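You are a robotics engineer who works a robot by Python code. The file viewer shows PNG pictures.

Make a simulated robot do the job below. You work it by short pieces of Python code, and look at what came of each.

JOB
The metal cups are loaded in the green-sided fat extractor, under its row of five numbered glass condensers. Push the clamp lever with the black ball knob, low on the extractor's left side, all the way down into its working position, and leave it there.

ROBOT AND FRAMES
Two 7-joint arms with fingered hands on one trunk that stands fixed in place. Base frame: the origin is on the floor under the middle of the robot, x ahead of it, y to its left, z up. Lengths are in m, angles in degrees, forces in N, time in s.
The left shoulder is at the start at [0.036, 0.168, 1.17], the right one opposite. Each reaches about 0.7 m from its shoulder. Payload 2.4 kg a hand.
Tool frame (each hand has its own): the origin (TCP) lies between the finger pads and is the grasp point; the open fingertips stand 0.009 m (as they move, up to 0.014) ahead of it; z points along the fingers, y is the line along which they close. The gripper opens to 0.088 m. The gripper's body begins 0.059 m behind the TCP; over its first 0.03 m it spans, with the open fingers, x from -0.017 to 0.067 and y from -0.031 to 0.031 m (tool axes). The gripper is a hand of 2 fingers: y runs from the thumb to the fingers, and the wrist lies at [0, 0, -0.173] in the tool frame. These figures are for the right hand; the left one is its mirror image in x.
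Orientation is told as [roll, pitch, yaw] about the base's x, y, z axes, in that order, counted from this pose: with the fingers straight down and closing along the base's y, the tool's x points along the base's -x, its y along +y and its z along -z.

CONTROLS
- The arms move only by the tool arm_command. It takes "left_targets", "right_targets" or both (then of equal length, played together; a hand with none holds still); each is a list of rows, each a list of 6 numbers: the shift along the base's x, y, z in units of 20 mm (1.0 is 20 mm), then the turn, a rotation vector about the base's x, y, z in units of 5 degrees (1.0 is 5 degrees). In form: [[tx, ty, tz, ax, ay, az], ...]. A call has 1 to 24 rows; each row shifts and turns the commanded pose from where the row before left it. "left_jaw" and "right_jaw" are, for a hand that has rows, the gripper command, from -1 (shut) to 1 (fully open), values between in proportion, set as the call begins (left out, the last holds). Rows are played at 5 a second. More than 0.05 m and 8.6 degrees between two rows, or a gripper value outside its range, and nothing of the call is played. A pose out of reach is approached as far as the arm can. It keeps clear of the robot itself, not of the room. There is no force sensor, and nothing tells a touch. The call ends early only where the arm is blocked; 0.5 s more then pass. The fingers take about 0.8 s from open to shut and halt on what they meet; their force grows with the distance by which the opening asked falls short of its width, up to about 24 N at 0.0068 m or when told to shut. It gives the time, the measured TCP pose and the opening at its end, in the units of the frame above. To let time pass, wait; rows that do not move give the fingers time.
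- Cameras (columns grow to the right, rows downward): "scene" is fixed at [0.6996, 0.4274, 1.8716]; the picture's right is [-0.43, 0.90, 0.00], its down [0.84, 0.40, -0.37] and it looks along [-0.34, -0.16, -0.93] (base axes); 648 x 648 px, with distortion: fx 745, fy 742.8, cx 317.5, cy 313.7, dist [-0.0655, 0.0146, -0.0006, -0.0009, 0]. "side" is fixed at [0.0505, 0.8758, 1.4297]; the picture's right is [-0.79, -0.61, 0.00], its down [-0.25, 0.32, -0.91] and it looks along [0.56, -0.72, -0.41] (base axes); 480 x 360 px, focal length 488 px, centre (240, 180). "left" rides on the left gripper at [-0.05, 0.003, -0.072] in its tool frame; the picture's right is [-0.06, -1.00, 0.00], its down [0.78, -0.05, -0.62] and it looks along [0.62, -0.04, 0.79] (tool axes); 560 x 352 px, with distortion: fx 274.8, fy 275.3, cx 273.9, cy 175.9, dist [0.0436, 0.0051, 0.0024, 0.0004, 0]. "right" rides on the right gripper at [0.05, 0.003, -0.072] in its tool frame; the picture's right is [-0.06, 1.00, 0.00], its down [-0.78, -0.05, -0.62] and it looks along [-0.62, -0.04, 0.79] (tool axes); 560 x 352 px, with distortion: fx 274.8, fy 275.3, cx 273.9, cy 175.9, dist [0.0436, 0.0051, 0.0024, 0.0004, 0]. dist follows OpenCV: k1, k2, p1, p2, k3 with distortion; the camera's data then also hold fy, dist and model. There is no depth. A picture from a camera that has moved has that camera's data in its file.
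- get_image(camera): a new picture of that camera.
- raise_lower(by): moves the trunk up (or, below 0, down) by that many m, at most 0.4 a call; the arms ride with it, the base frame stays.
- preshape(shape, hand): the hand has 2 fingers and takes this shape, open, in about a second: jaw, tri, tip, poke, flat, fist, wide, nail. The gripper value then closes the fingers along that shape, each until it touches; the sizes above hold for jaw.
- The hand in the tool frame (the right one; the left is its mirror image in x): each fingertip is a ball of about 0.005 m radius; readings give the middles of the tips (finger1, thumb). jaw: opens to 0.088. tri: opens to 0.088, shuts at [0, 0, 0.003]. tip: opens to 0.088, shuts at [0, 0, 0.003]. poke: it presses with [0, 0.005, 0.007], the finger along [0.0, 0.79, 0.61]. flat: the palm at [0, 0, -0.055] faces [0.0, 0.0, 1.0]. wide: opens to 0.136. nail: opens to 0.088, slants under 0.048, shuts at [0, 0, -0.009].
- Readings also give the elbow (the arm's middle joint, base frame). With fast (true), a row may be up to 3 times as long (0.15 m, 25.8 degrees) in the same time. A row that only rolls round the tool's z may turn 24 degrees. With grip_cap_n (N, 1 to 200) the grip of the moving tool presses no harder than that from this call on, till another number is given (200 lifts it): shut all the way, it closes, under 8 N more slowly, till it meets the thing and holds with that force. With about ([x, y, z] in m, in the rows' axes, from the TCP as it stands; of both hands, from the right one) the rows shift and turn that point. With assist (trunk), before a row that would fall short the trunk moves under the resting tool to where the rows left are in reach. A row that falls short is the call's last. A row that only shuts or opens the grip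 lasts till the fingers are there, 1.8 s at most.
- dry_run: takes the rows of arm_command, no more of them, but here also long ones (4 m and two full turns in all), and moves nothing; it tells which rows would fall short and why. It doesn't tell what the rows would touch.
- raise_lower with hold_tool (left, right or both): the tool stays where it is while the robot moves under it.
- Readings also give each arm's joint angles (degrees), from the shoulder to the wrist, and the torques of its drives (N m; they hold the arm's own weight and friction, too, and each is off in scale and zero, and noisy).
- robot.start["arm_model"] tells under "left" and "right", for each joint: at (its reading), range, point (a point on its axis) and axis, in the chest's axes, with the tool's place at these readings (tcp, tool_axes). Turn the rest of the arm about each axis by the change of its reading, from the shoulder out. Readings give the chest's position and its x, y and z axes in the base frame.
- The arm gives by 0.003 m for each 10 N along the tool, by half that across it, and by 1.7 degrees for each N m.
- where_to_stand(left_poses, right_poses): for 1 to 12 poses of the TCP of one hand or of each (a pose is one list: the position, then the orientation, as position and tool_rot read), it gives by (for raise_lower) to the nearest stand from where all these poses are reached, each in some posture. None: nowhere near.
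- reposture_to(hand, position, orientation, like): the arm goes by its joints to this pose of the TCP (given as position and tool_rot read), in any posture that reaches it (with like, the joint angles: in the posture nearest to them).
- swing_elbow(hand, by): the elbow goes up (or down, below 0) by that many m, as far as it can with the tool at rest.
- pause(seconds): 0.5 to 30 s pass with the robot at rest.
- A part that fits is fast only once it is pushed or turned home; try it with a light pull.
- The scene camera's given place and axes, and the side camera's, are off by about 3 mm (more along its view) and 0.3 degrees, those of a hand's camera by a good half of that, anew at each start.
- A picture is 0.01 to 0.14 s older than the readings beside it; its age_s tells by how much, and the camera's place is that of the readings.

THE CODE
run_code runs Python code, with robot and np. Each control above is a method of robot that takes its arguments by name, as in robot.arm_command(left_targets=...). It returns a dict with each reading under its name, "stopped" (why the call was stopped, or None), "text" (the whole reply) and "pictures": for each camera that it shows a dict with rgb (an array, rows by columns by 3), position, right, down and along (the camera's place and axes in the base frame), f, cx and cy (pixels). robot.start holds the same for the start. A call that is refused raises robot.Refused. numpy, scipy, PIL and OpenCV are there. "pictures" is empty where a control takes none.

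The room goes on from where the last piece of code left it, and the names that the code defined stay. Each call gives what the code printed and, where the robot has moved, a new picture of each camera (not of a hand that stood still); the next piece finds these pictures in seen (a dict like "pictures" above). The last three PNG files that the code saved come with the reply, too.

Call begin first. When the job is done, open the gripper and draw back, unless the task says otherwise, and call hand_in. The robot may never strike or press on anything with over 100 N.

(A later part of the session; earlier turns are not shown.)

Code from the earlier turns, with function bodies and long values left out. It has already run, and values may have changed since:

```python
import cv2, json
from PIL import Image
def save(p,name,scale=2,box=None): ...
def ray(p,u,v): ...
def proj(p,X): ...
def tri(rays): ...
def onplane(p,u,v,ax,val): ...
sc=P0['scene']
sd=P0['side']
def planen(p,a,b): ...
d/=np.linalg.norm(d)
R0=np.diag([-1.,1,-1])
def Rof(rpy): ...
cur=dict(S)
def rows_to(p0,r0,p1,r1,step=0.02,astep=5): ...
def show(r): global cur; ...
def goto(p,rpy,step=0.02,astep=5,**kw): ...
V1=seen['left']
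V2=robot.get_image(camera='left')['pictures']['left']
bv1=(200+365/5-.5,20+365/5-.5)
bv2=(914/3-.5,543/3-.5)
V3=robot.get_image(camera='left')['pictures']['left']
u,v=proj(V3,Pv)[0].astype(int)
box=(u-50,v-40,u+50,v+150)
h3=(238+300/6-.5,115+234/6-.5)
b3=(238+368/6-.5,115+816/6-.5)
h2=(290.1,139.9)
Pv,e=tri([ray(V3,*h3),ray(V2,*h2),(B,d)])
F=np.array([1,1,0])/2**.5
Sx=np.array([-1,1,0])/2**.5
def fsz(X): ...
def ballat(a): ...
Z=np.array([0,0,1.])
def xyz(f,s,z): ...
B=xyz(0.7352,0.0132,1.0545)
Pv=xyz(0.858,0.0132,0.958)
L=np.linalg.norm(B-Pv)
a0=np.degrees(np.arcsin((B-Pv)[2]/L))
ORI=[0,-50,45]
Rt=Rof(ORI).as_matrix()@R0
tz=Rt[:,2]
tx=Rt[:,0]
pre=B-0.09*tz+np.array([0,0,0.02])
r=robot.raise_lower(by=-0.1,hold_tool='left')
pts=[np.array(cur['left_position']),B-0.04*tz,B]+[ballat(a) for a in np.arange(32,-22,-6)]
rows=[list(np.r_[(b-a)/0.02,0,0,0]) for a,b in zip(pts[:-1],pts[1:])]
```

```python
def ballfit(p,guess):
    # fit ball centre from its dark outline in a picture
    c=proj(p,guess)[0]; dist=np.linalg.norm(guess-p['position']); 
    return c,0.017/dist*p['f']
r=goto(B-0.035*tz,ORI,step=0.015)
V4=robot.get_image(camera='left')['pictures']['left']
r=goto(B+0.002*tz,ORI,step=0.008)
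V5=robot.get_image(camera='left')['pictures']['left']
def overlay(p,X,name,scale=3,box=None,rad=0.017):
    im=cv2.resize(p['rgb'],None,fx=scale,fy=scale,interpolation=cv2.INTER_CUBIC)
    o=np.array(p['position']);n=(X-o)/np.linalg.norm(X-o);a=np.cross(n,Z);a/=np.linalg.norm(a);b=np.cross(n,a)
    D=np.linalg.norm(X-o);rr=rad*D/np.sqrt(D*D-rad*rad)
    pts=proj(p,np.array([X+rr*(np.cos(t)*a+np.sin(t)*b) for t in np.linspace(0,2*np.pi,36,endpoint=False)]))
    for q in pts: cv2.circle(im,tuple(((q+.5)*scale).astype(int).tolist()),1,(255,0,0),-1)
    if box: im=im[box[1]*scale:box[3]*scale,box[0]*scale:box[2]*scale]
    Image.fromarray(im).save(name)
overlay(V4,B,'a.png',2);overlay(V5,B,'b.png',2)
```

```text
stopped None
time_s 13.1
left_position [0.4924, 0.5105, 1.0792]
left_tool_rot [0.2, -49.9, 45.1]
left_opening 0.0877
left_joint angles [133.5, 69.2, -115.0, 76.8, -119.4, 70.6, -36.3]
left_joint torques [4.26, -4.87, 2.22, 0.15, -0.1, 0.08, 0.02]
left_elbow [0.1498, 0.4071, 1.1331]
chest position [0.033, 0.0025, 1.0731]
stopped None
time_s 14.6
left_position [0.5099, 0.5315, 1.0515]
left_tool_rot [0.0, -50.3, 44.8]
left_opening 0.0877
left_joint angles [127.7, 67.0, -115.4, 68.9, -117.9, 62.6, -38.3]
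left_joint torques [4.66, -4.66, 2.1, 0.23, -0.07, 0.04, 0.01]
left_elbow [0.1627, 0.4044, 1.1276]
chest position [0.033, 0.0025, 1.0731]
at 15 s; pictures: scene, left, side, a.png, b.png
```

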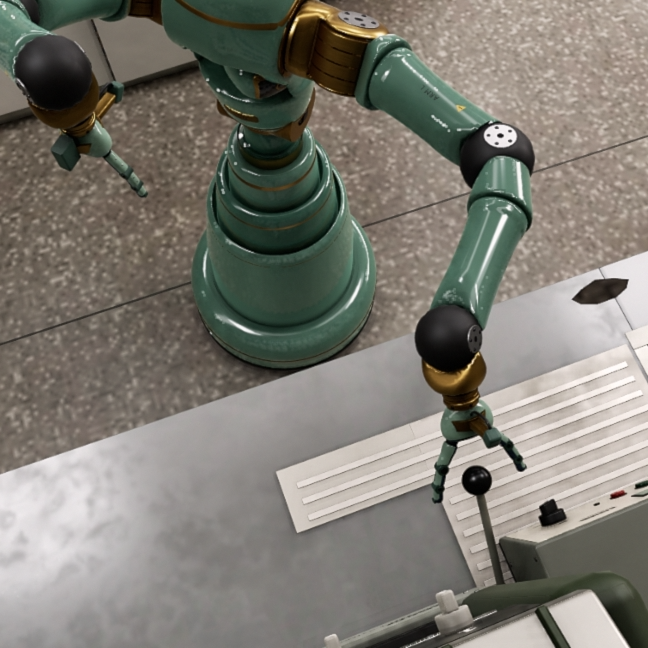

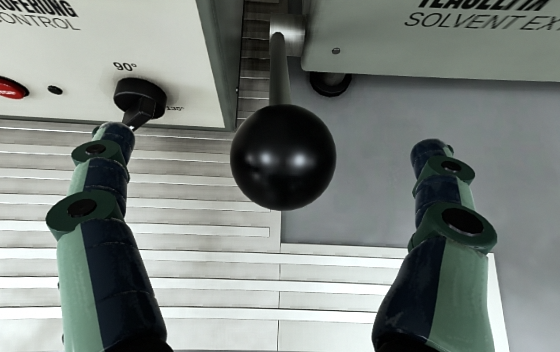

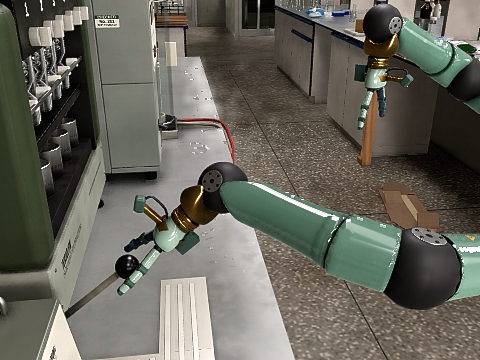

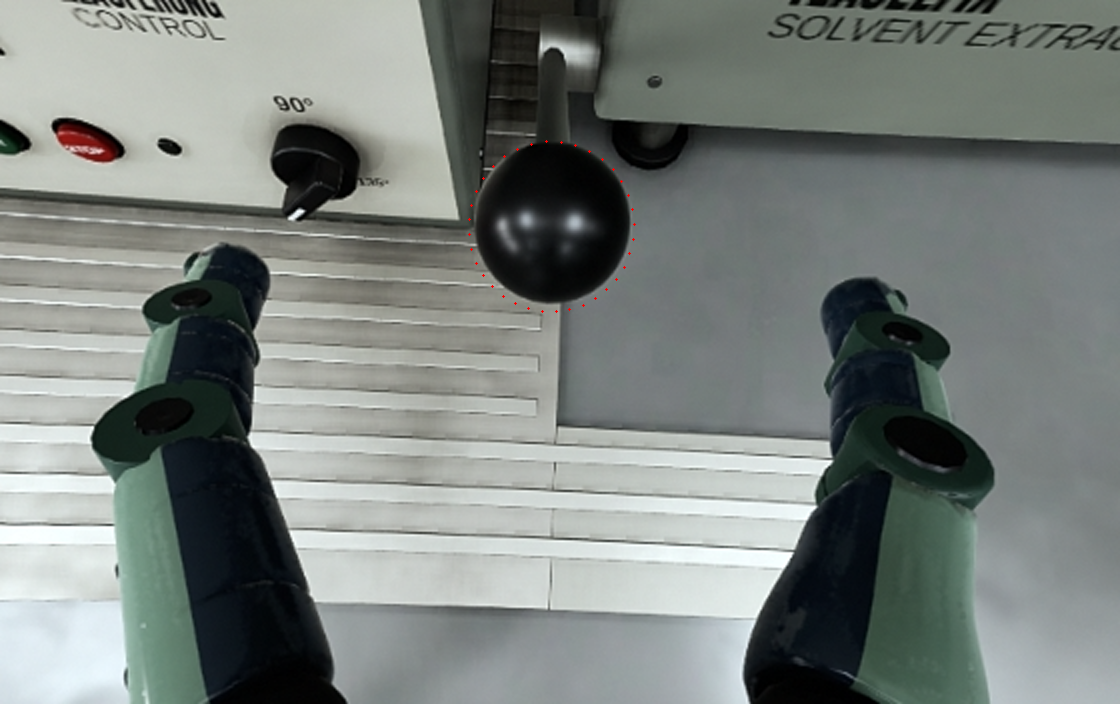

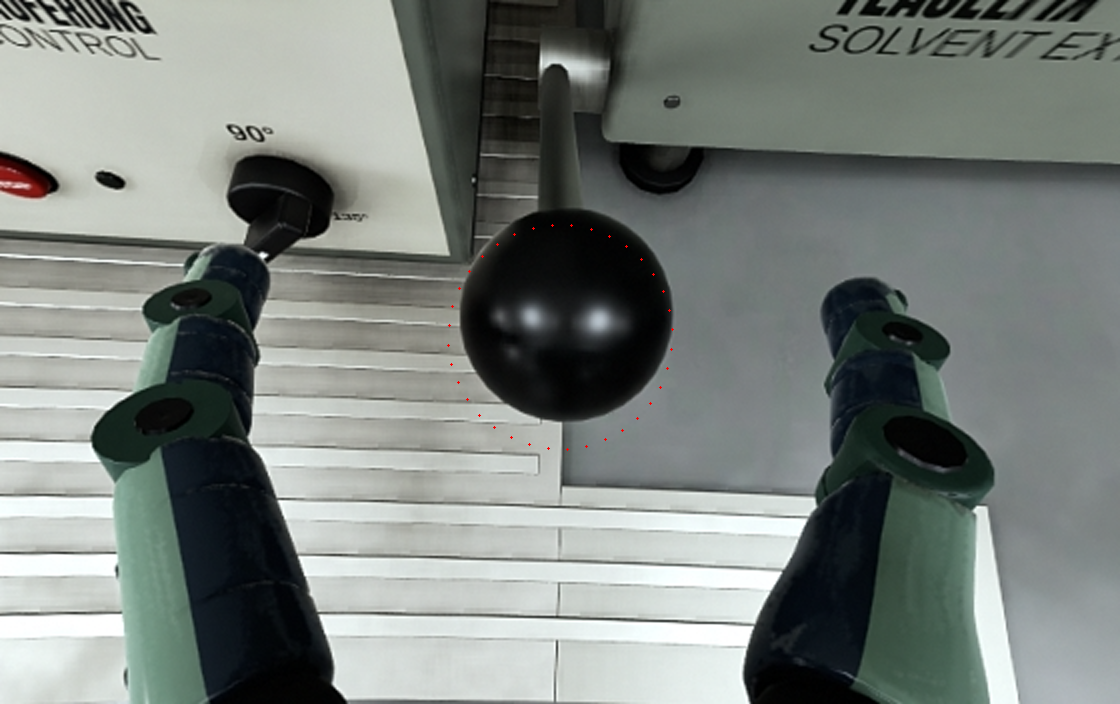

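```python
V5b=seen['left']
rs=[ray(V1,*bv1),ray(V2,*bv2),ray(V3,*b3),ray(V4,553/2-.5,222/2-.5),ray(V5,566.5/2-.5,314.5/2-.5)]
B2,e=tri(rs);print(fsz(B2),e)
for V,rp in ((V2,20.3),(V3,23.5),(V4,39),(V5,53)):
    D=np.linalg.norm(B2-V['position']);print(D,D*np.sin(np.arctan(rp/275)))
P2,e=tri([ray(V2,*h2),ray(V3,*h3),ray(V4,552/2-.5,54/2-.5),ray(V5,555/2-.5,69/2-.5)]);print(fsz(P2),e)
P3,e=tri([ray(V2,*h2),ray(V3,*h3),ray(V4,552/2-.5,54/2-.5),ray(V5,555/2-.5,69/2-.5),(B2,d)]);print(fsz(P3),e)
def intool(X,r=None):
    r=r or cur;R=Rof(r['left_tool_rot']).as_matrix()@R0;return R.T@(X-np.array(r['left_position']))
print(intool(B2),intool(V5['position']))
overlay(V5b,B2,'b.png',2)
```

```text
[0.7375 0.0126 1.0522] [8.328443937322252e-05, 0.0012129503353508326, 0.0014674649153469058, 0.0005414481293015598, 0.002093726839356067]
0.22488940464066806 0.01655588071980298
0.20184082250974986 0.017185581204763274
0.12053218934382333 0.016924308989624492
0.08823698841399602 0.01669838094844255
[0.8582 0.0129 0.9579] [0.0024554421719713794, 0.00045288232055975733, 0.0008434415830075019, 0.002404466035006493]
[0.8577 0.0129 0.9586] [0.0025030138200474697, 0.0006075029309955018, 0.0009378392477217744, 0.0023014176701100187, 0.00044454655907190795]
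[-0.00125965 -0.00265592  0.00045333] [-0.05232229  0.00282433 -0.07129861]
at 15 s; pictures: b.png
```

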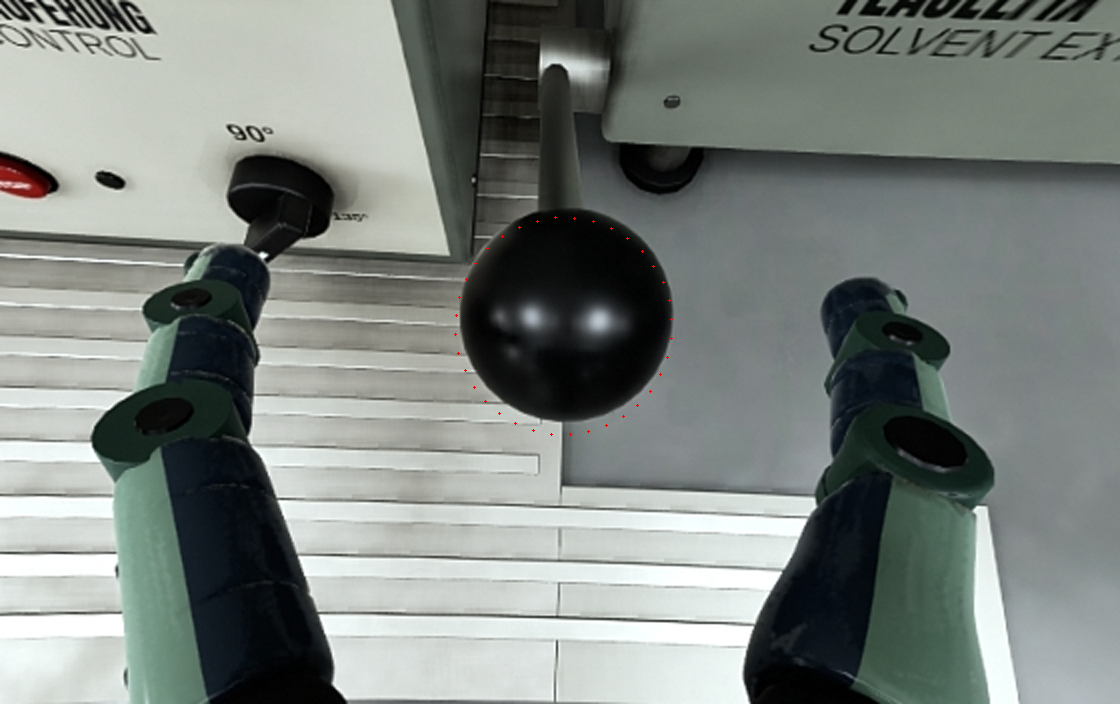

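```python
ty=Rt[:,1]
dlt=-0.0028*ty+0.0035*tz-0.001*tx
r=robot.arm_command(left_targets=[list(np.r_[dlt/0.02,0,0,0]),[0]*6]);show(r)
r=robot.arm_command(left_targets=[[0]*6]*5,left_jaw=-1);show(r);print(r['left_fingertips'])
G0=robot.get_image(camera='left')['pictures']['left']
sd1=robot.get_image(camera='side')['pictures']['side']
save(G0,'a.png',2);save(sd1,'b.png',6,(50,190,230,330))
```

```text
stopped None
time_s 15.2
left_position [0.5158, 0.5302, 1.0513]
left_tool_rot [0.0, -50.3, 44.8]
left_opening 0.0877
left_joint angles [126.8, 65.8, -115.3, 67.2, -117.5, 61.8, -38.5]
left_joint torques [4.52, -4.6, 2.11, 0.0, 0.03, 0.0, -0.03]
left_elbow [0.1692, 0.4003, 1.1268]
chest position [0.0331, 0.0024, 1.0731]
stopped None
time_s 19.2
left_position [0.5159, 0.5349, 1.0475]
left_tool_rot [0.3, -50.1, 44.7]
left_opening 0.0216
left_joint angles [126.8, 66.1, -115.4, 67.3, -117.7, 61.7, -38.5]
left_joint torques [6.65, -7.69, 3.5, 1.54, 0.51, -0.19, 0.01]
left_elbow [0.1689, 0.402, 1.1298]
chest position [0.0342, 0.0042, 1.0734]
[[-0.0001, 0.0121, 0.0031], [-0.0002, -0.0169, 0.0006]]
at 19 s; pictures: scene, left, side, a.png, b.png
```

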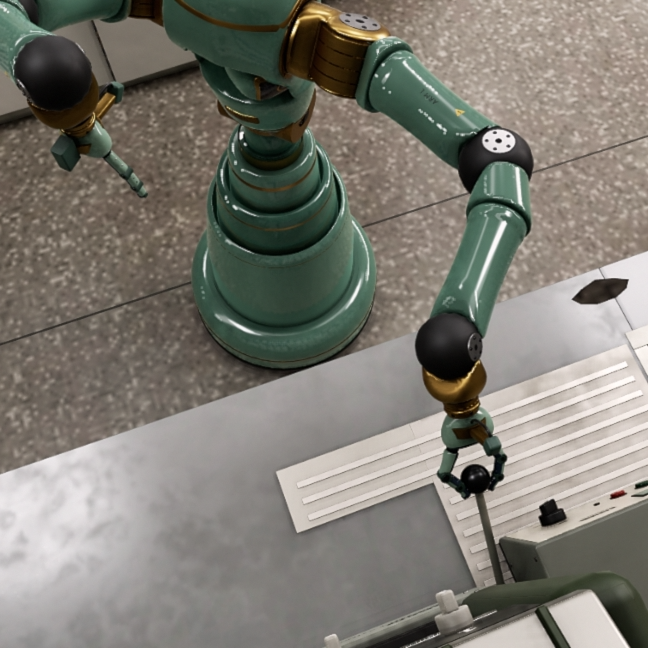

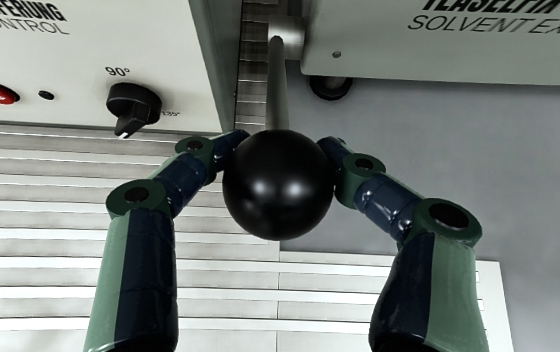

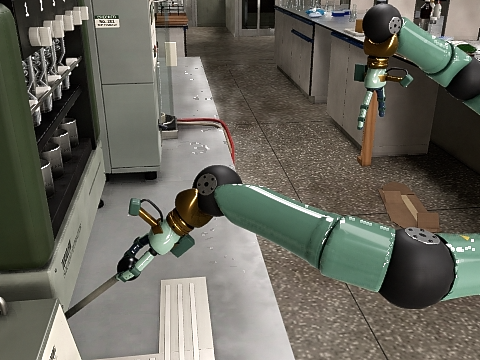

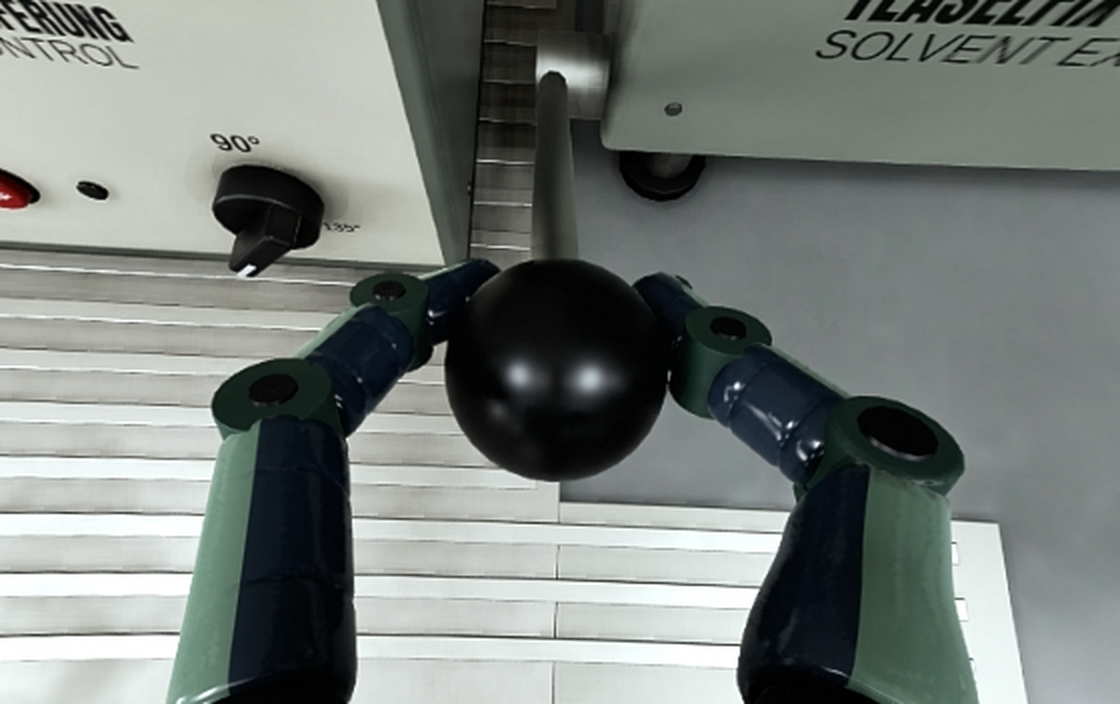

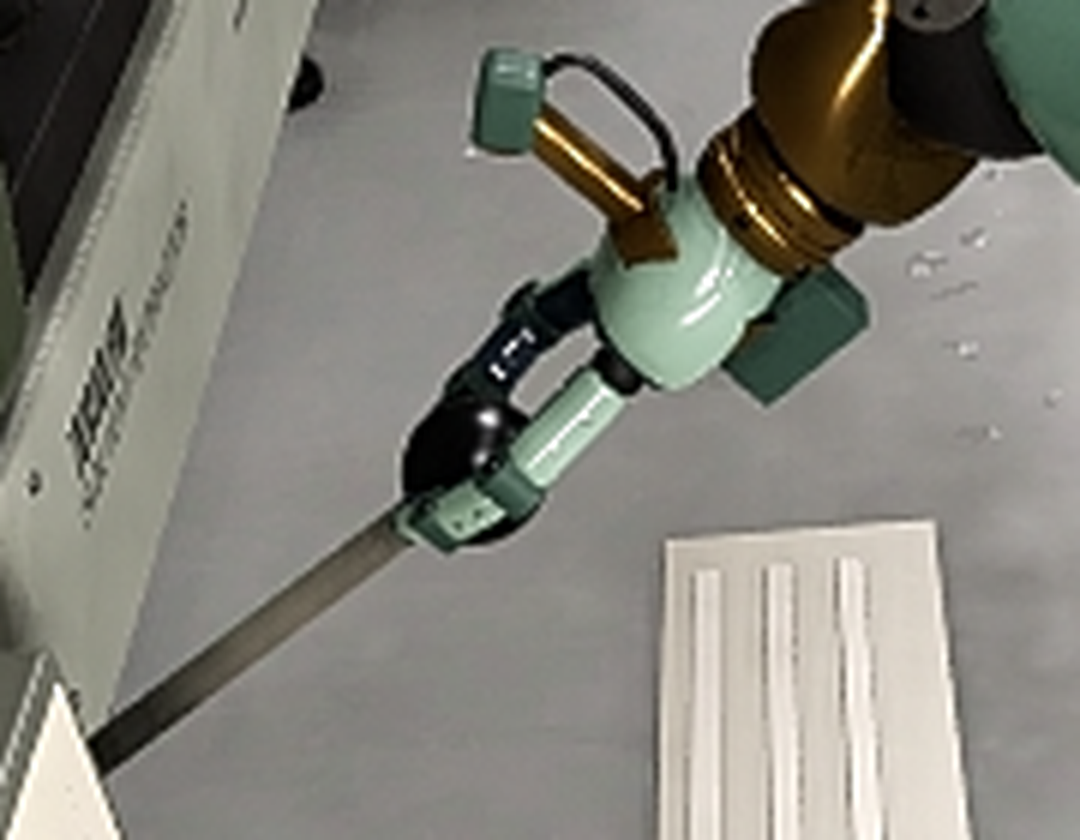

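```python
Pv=xyz(0.858,0.0129,0.958);B=B2.copy();L=np.linalg.norm(B-Pv);a0=np.degrees(np.arcsin((B-Pv)[2]/L));print(L,a0)
acmd=a0
def arc(a1,step=2.0,**kw):
    global acmd
    n=int(np.ceil(abs(a1-acmd)/step));As=np.linspace(acmd,a1,n+1)
    rows=[list(np.r_[(ballat(b)-ballat(a))/0.02,0,0,0]) for a,b in zip(As[:-1],As[1:])]
    r=robot.arm_command(left_targets=rows,**kw);acmd=a1;show(r);print(r['left_fingertips'])
    print('tcp fsz',fsz(np.array(r['left_position'])),'cmd ball',fsz(ballat(a1)))
    return r
def look():
    g=robot.get_image(camera='left')['pictures']['left'];s=robot.get_image(camera='side')['pictures']['side']
    save(g,'a.png',2)
    im=cv2.resize(s['rgb'],None,fx=5,fy=5,interpolation=cv2.INTER_CUBIC)
    for a in range(40,-31,-10):
        q=proj(s,ballat(a))[0];c=tuple(((q+.5)*5).astype(int).tolist());cv2.circle(im,c,3,(255,0,0),-1);cv2.putText(im,str(a),(c[0]+8,c[1]),0,0.5,(255,0,0),1)
    Image.fromarray(im[900:1800,0:1200]).save('b.png')
    return g,s
r=arc(24)
G1,sd2=look()
```

```text
0.15291851290980982 38.01596242908509
stopped None
time_s 21.3
left_position [0.502, 0.523, 1.0168]
left_tool_rot [0.4, -50.2, 44.7]
left_opening 0.0195
left_joint angles [125.2, 71.0, -116.4, 77.6, -123.3, 62.2, -30.6]
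left_joint torques [5.02, -7.58, 3.38, 2.27, 0.89, -0.16, 0.04]
left_elbow [0.1538, 0.4163, 1.1146]
chest position [0.034, 0.0044, 1.0734]
[[0.0007, 0.0096, 0.0032], [0.0007, -0.0158, 0.0012]]
tcp fsz [0.7248 0.0148 1.0168] cmd ball [0.7183 0.0129 1.0202]
at 21 s; pictures: scene, left, side, a.png, b.png
```

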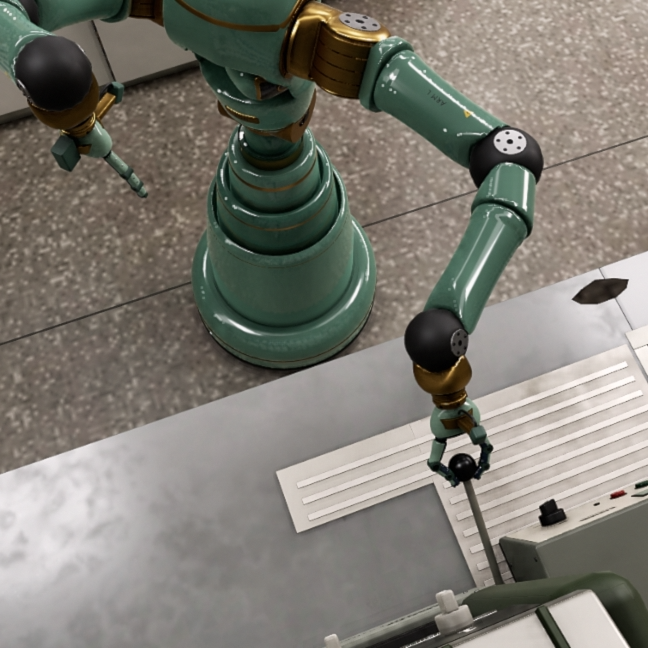

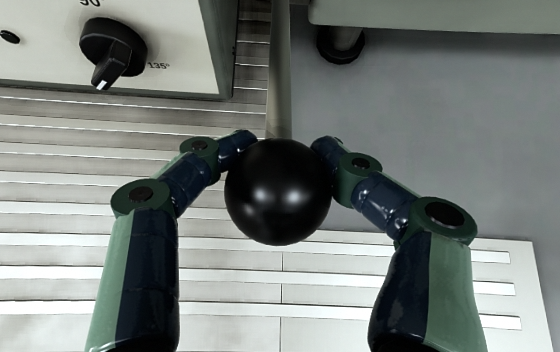

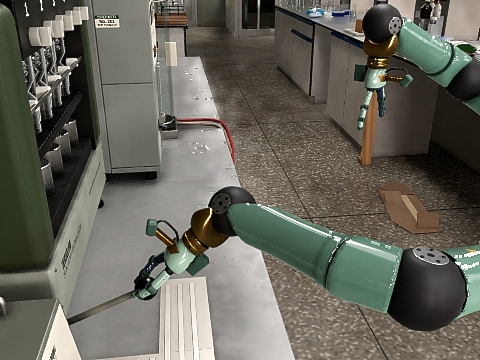

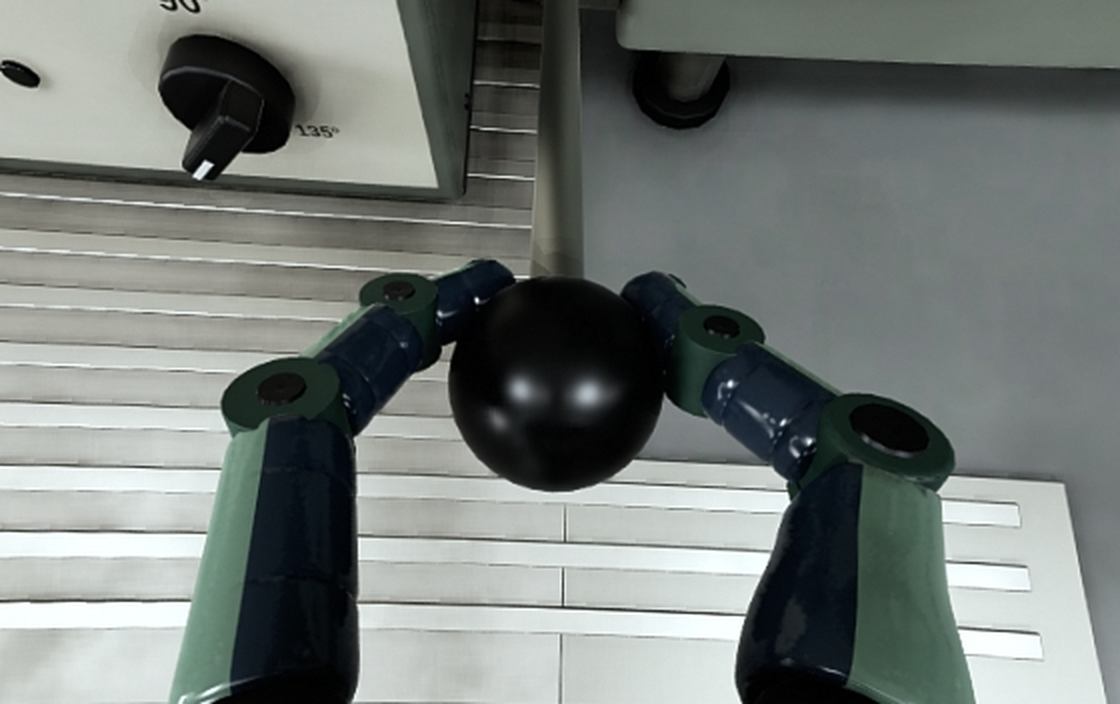

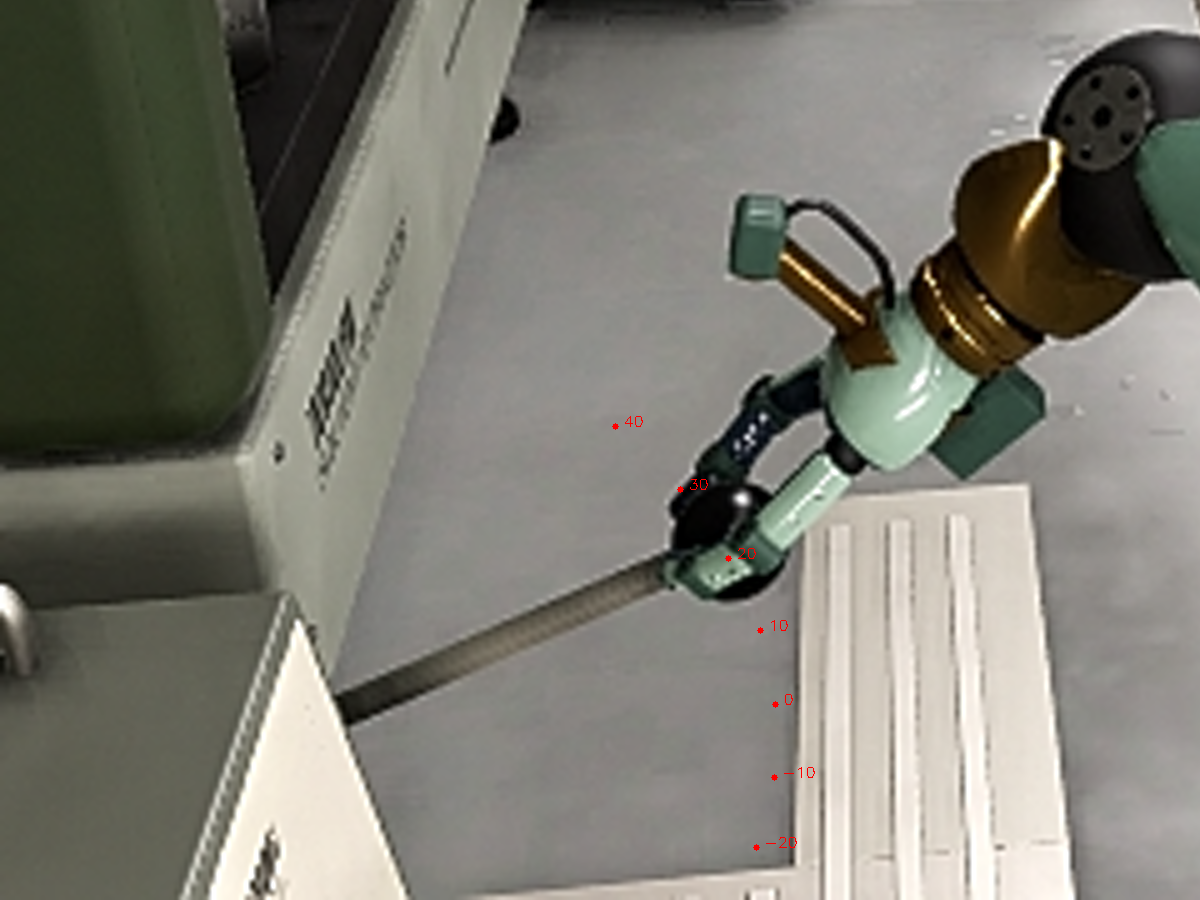

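```python
r=arc(10)
G2,sd3=look()
```

```text
stopped None
time_s 23.0
left_position [0.4942, 0.5139, 0.981]
left_tool_rot [0.2, -50.4, 44.9]
left_opening 0.0182
left_joint angles [121.5, 73.8, -117.2, 83.1, -128.0, 60.3, -24.1]
left_joint torques [3.93, -6.52, 2.75, 2.88, 1.4, -0.08, 0.01]
left_elbow [0.1469, 0.4183, 1.1027]
chest position [0.034, 0.0045, 1.0734]
[[0.0, 0.0099, 0.0012], [0.0003, -0.0158, 0.0022]]
tcp fsz [0.7128 0.0139 0.981 ] cmd ball [0.7074 0.0129 0.9846]
at 23 s; pictures: scene, left, side, a.png, b.png
```

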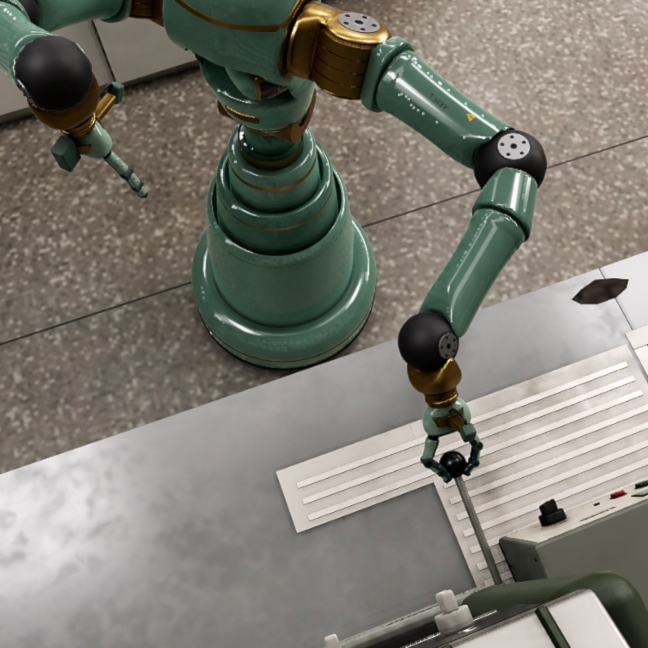

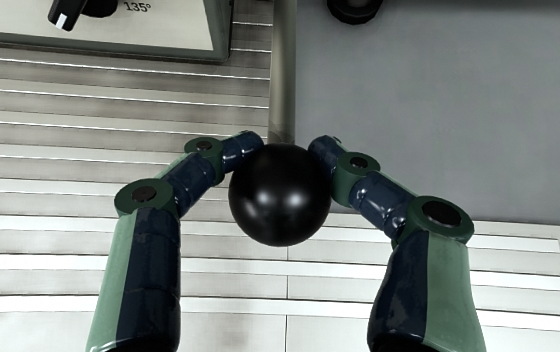

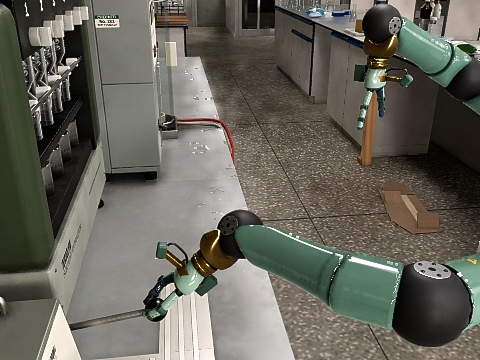

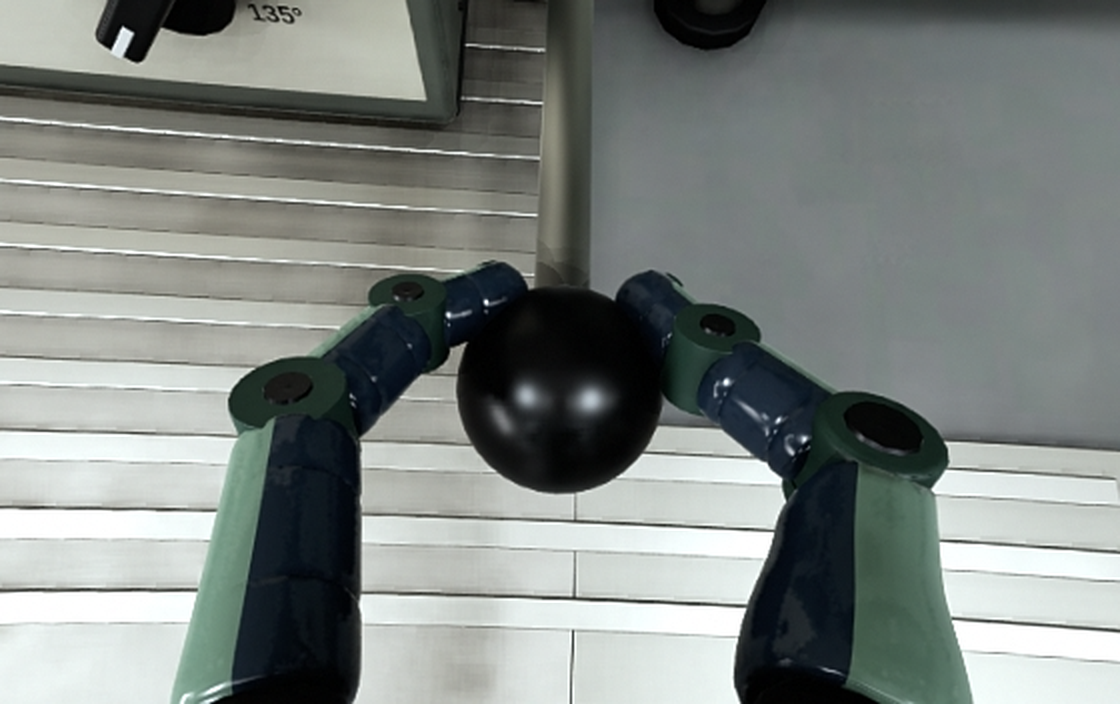

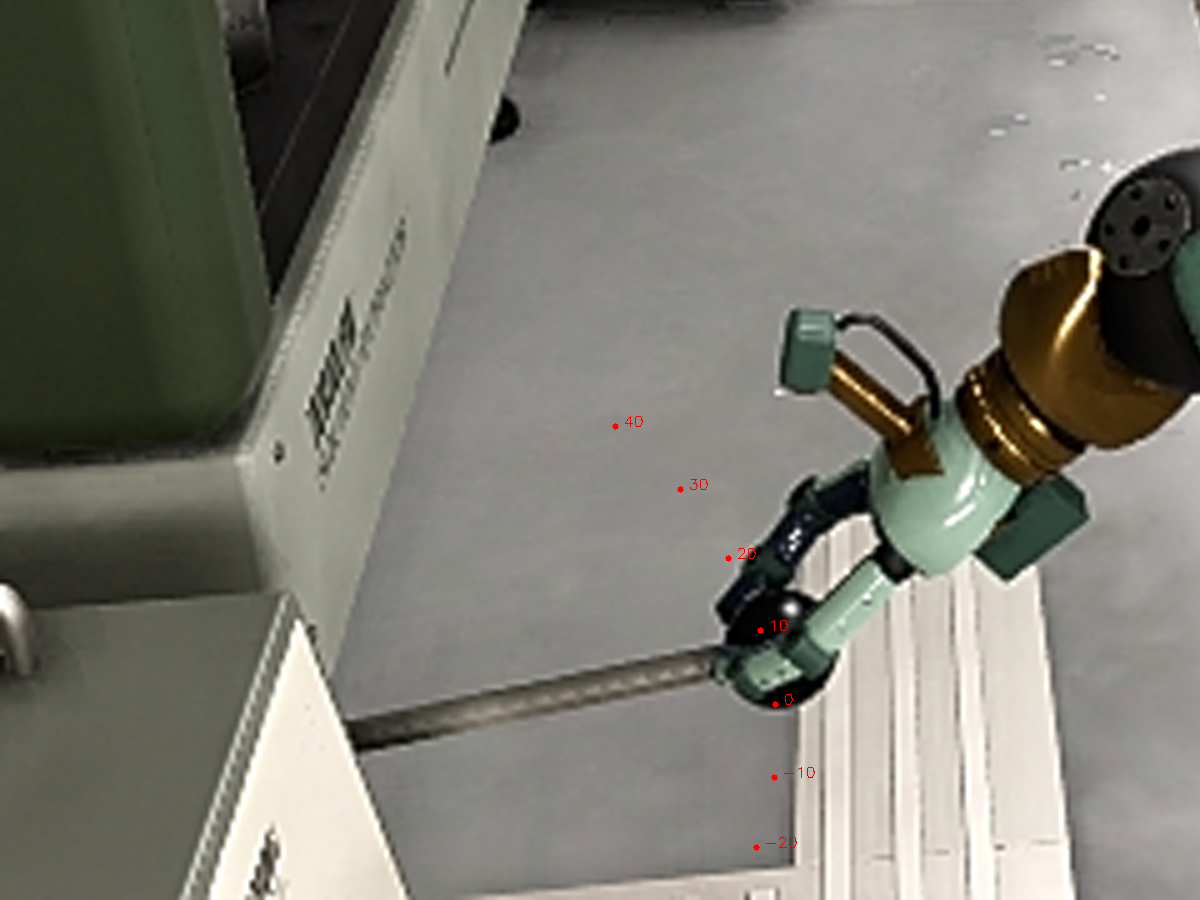

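```python
r=arc(3,step=1.5)
G3,sd4=look()
```

```text
stopped None
time_s 24.5
left_position [0.4928, 0.5133, 0.9628]
left_tool_rot [0.3, -50.5, 45.1]
left_opening 0.017
left_joint angles [119.2, 74.1, -117.7, 83.9, -130.0, 58.7, -21.1]
left_joint torques [3.17, -6.89, 2.42, 3.1, 1.75, -0.32, -0.05]
left_elbow [0.1434, 0.4206, 1.0987]
chest position [0.0338, 0.0046, 1.0734]
[[0.0003, 0.0083, 0.0025], [-0.0002, -0.015, 0.0016]]
tcp fsz [0.7114 0.0145 0.9628] cmd ball [0.7053 0.0129 0.966 ]
at 24 s; pictures: scene, left, side, a.png, b.png
```

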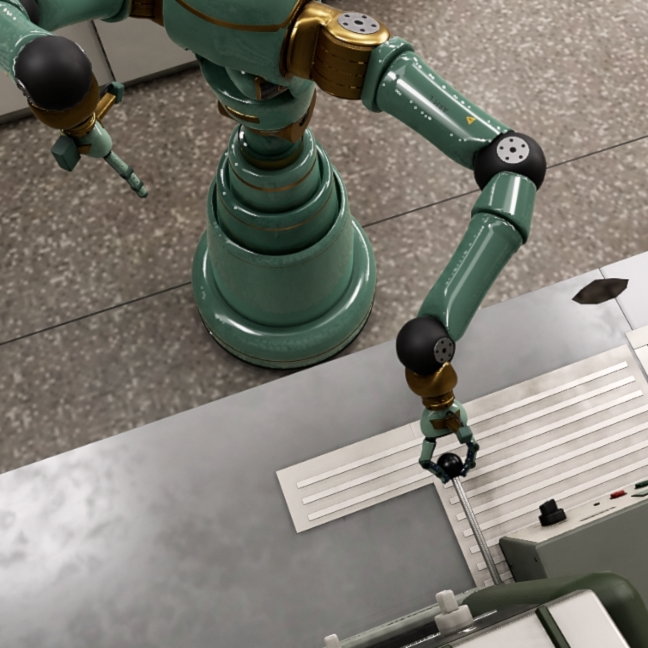

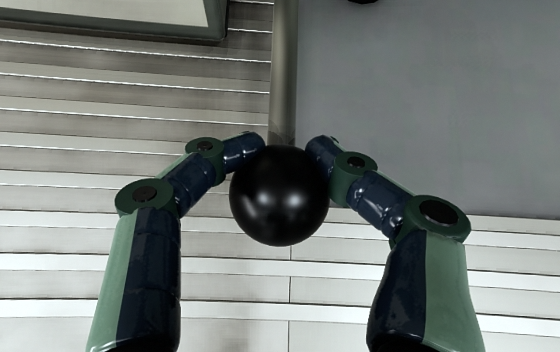

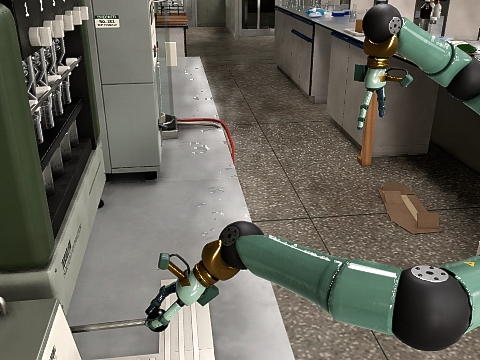

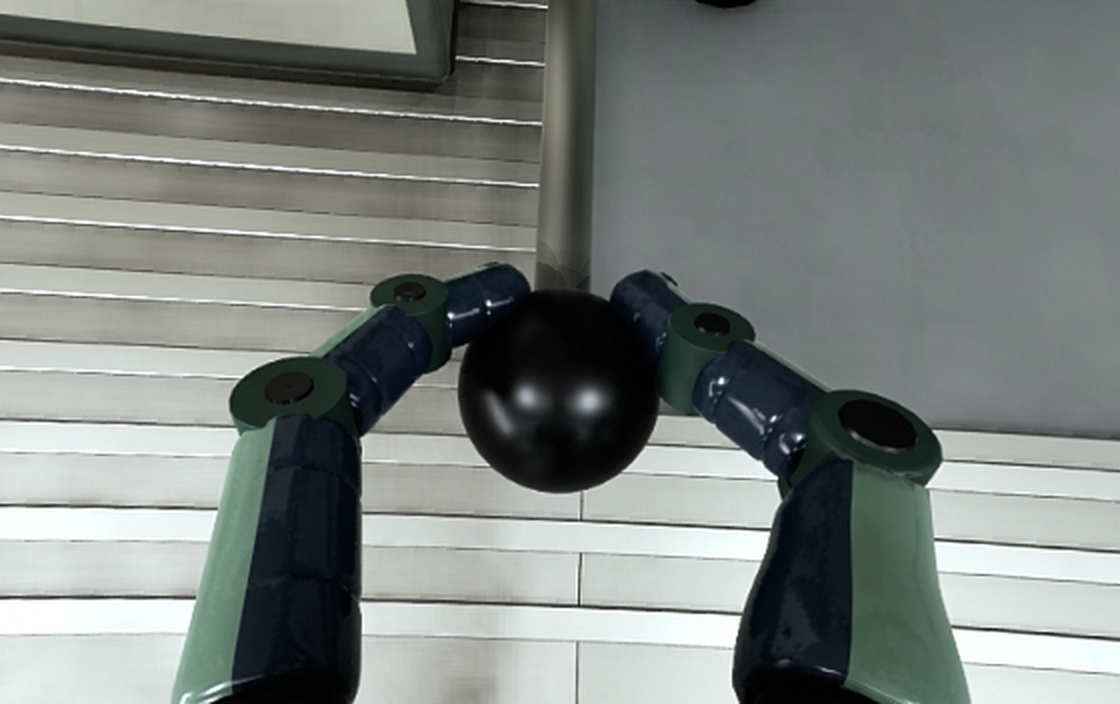

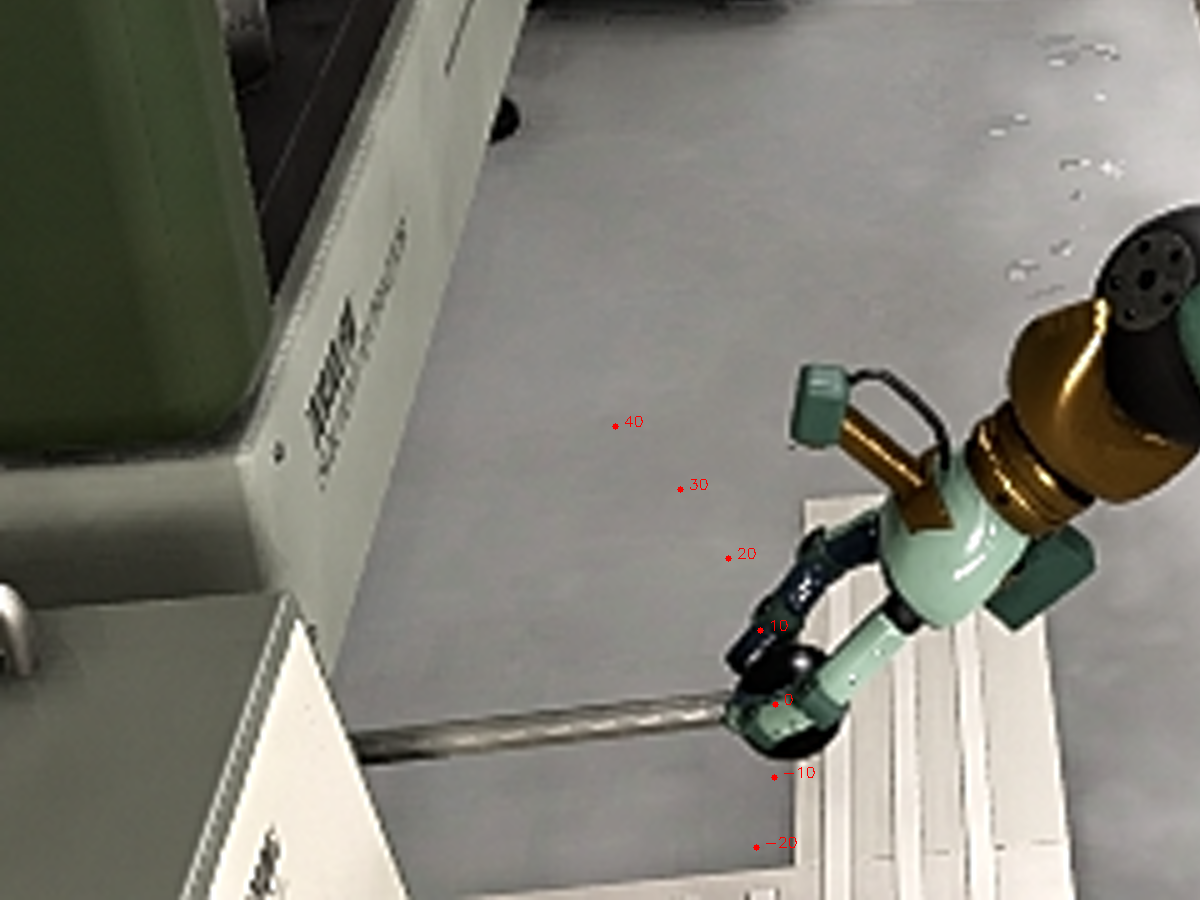

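```python
r=arc(-1,step=1.0)
G4,sd5=look()
```

```text
stopped None
time_s 25.8
left_position [0.4926, 0.5056, 0.9558]
left_tool_rot [-0.3, -50.5, 44.7]
left_opening 0.0037
left_joint angles [120.1, 73.6, -121.1, 84.2, -130.0, 56.7, -19.0]
left_joint torques [1.45, 0.22, 0.2, -0.59, 0.59, 0.86, -0.07]
left_elbow [0.1455, 0.4226, 1.0976]
chest position [0.0319, 0.0012, 1.074]
[[-0.0002, -0.0078, -0.003], [0.0, -0.0138, 0.0042]]
tcp fsz [0.7058 0.0092 0.9558] cmd ball [0.7051 0.0129 0.9553]
at 26 s; pictures: scene, left, side, a.png, b.png
```

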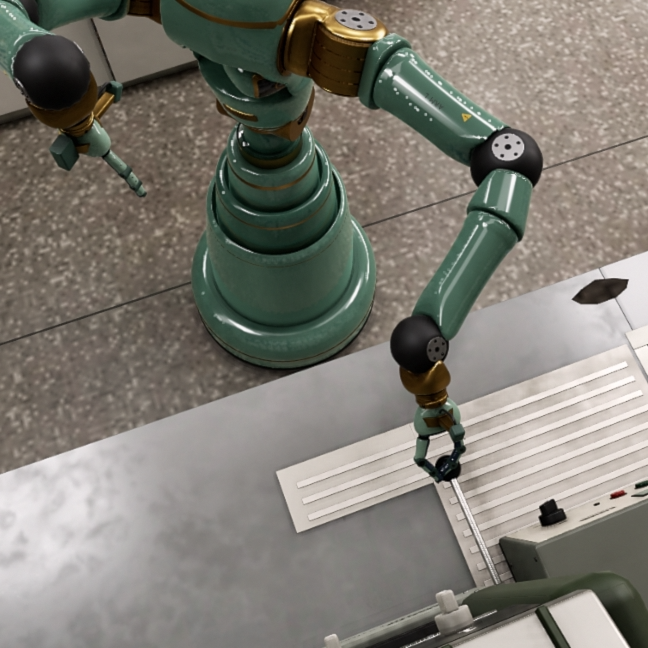

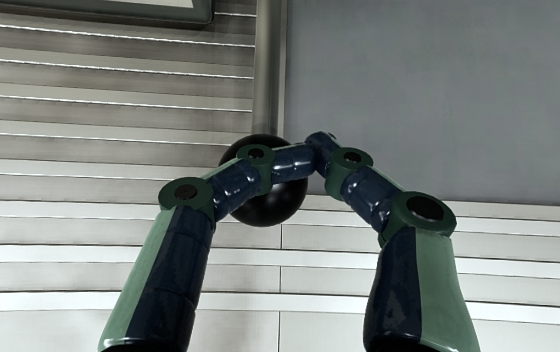

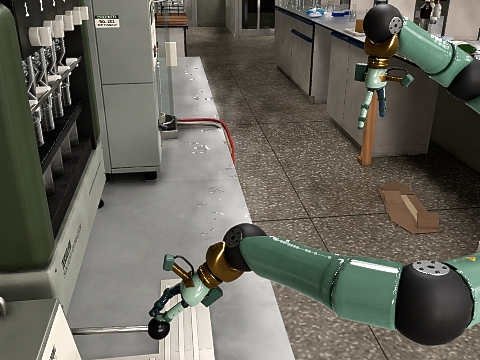

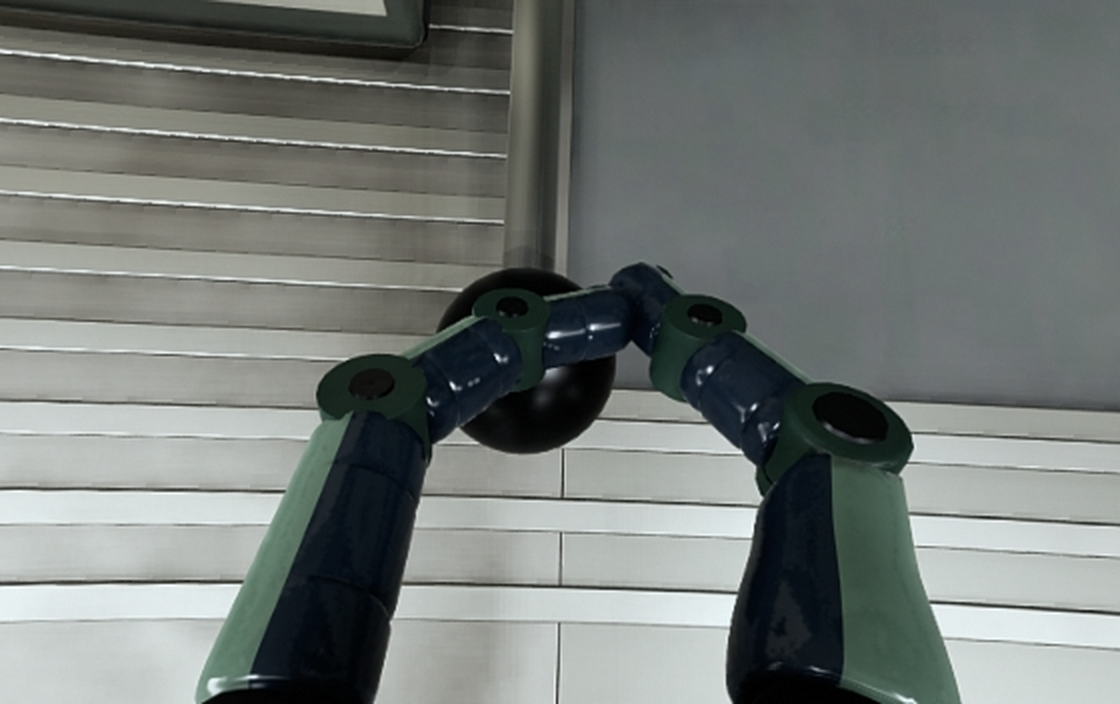

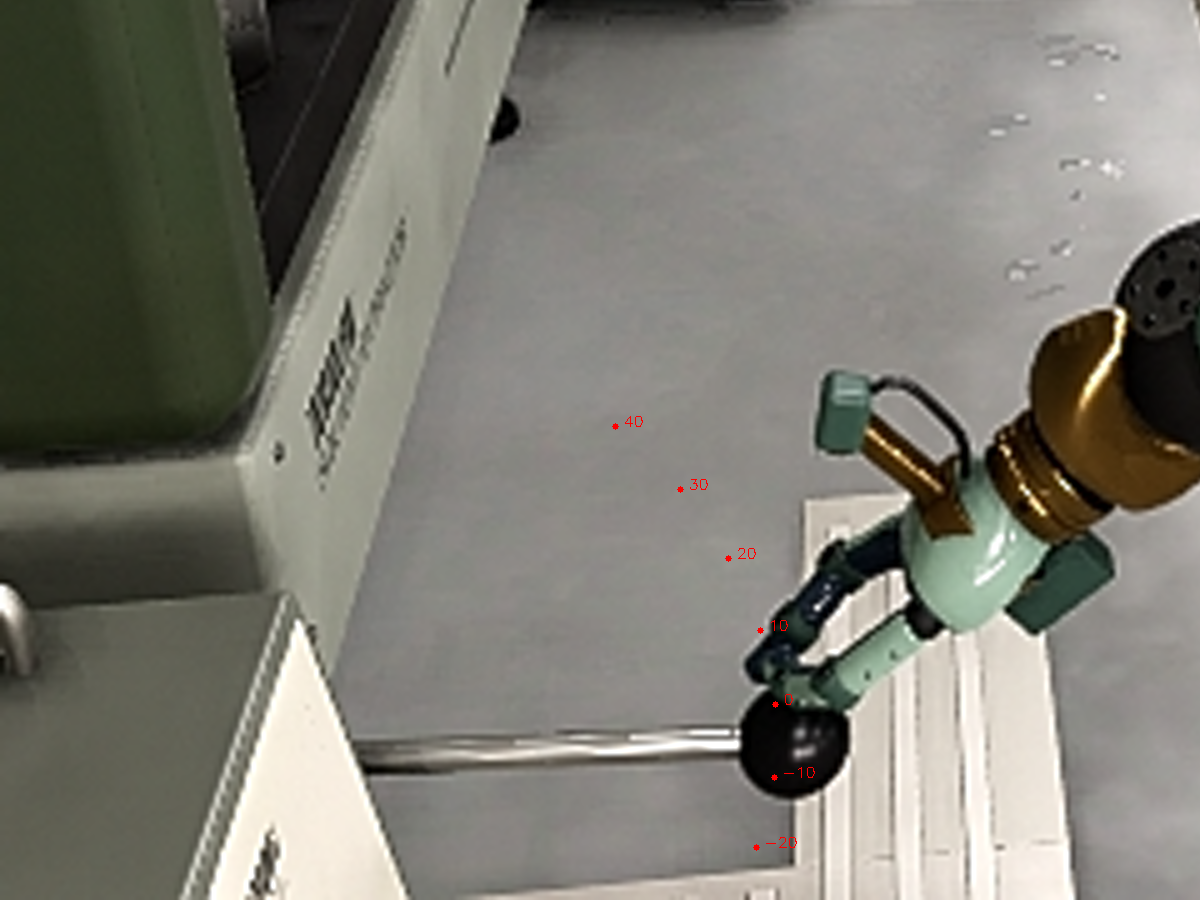

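```python
def fitball(p,c0,r0,thr=None):
    # robust circle fit on the outer dark-to-light edge
    from scipy.ndimage import map_coordinates
    from scipy.optimize import least_squares
    g=p['rgb'].astype(float).mean(2);c=np.array(c0,float)
    for it in range(3):
        pts=[]
        for t in np.linspace(0,2*np.pi,72,endpoint=False):
            rs=np.linspace(0.7*r0,1.35*r0,60);v=map_coordinates(g,[c[1]+rs*np.sin(t),c[0]+rs*np.cos(t)],order=1)
            lo=v[:20].min();hi=v[-12:].mean()
            if hi-lo<50 or lo>50: continue
            i0=v[:20].argmin();k=i0+np.argmax(v[i0:]>(lo+hi)/2)
            if k<1: continue
            rr=rs[k-1]+(rs[k]-rs[k-1])*((lo+hi)/2-v[k-1])/(v[k]-v[k-1]+1e-9)
            pts.append(c+rr*np.array([np.cos(t),np.sin(t)]))
        pts=np.array(pts)
        s=least_squares(lambda x:np.linalg.norm(pts-x[:2],axis=1)-x[2],[*c,r0],loss='cauchy',f_scale=0.3);c=s.x[:2]
    return np.round(s.x,2),len(pts)
print('pressed',fitball(sd5,(158.5,148.5+180),11))
r=robot.arm_command(left_targets=[[0,0,0.25,0,0,0]]*3+[[-0.2,-0.2,0.5,0,0,0]]*3);show(r);print(r['left_fingertips'])
r=robot.pause(seconds=1.5)
G5,sd6=look()
sc6=robot.get_image(camera='scene')['pictures']['scene']
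print('free',fitball(sd6,(158.5,148.5+180),11))
```

```text
pressed (array([157.94, 328.09,  11.1 ]), 60)
stopped None
time_s 27.4
left_position [0.4786, 0.4969, 0.9973]
left_tool_rot [-0.1, -50.3, 44.8]
left_opening 0.0
left_joint angles [125.6, 76.4, -117.5, 89.7, -128.3, 65.4, -23.5]
left_joint torques [3.88, -4.33, 2.52, -0.18, 0.02, 0.04, -0.03]
left_elbow [0.1323, 0.4252, 1.1025]
chest position [0.0329, 0.0023, 1.0728]
[[0.0001, -0.0006, 0.0006], [-0.0002, -0.0057, 0.0032]]
free (array([158.21, 327.72,  11.41]), 69)
at 29 s; pictures: scene, left, side, a.png, b.png
```

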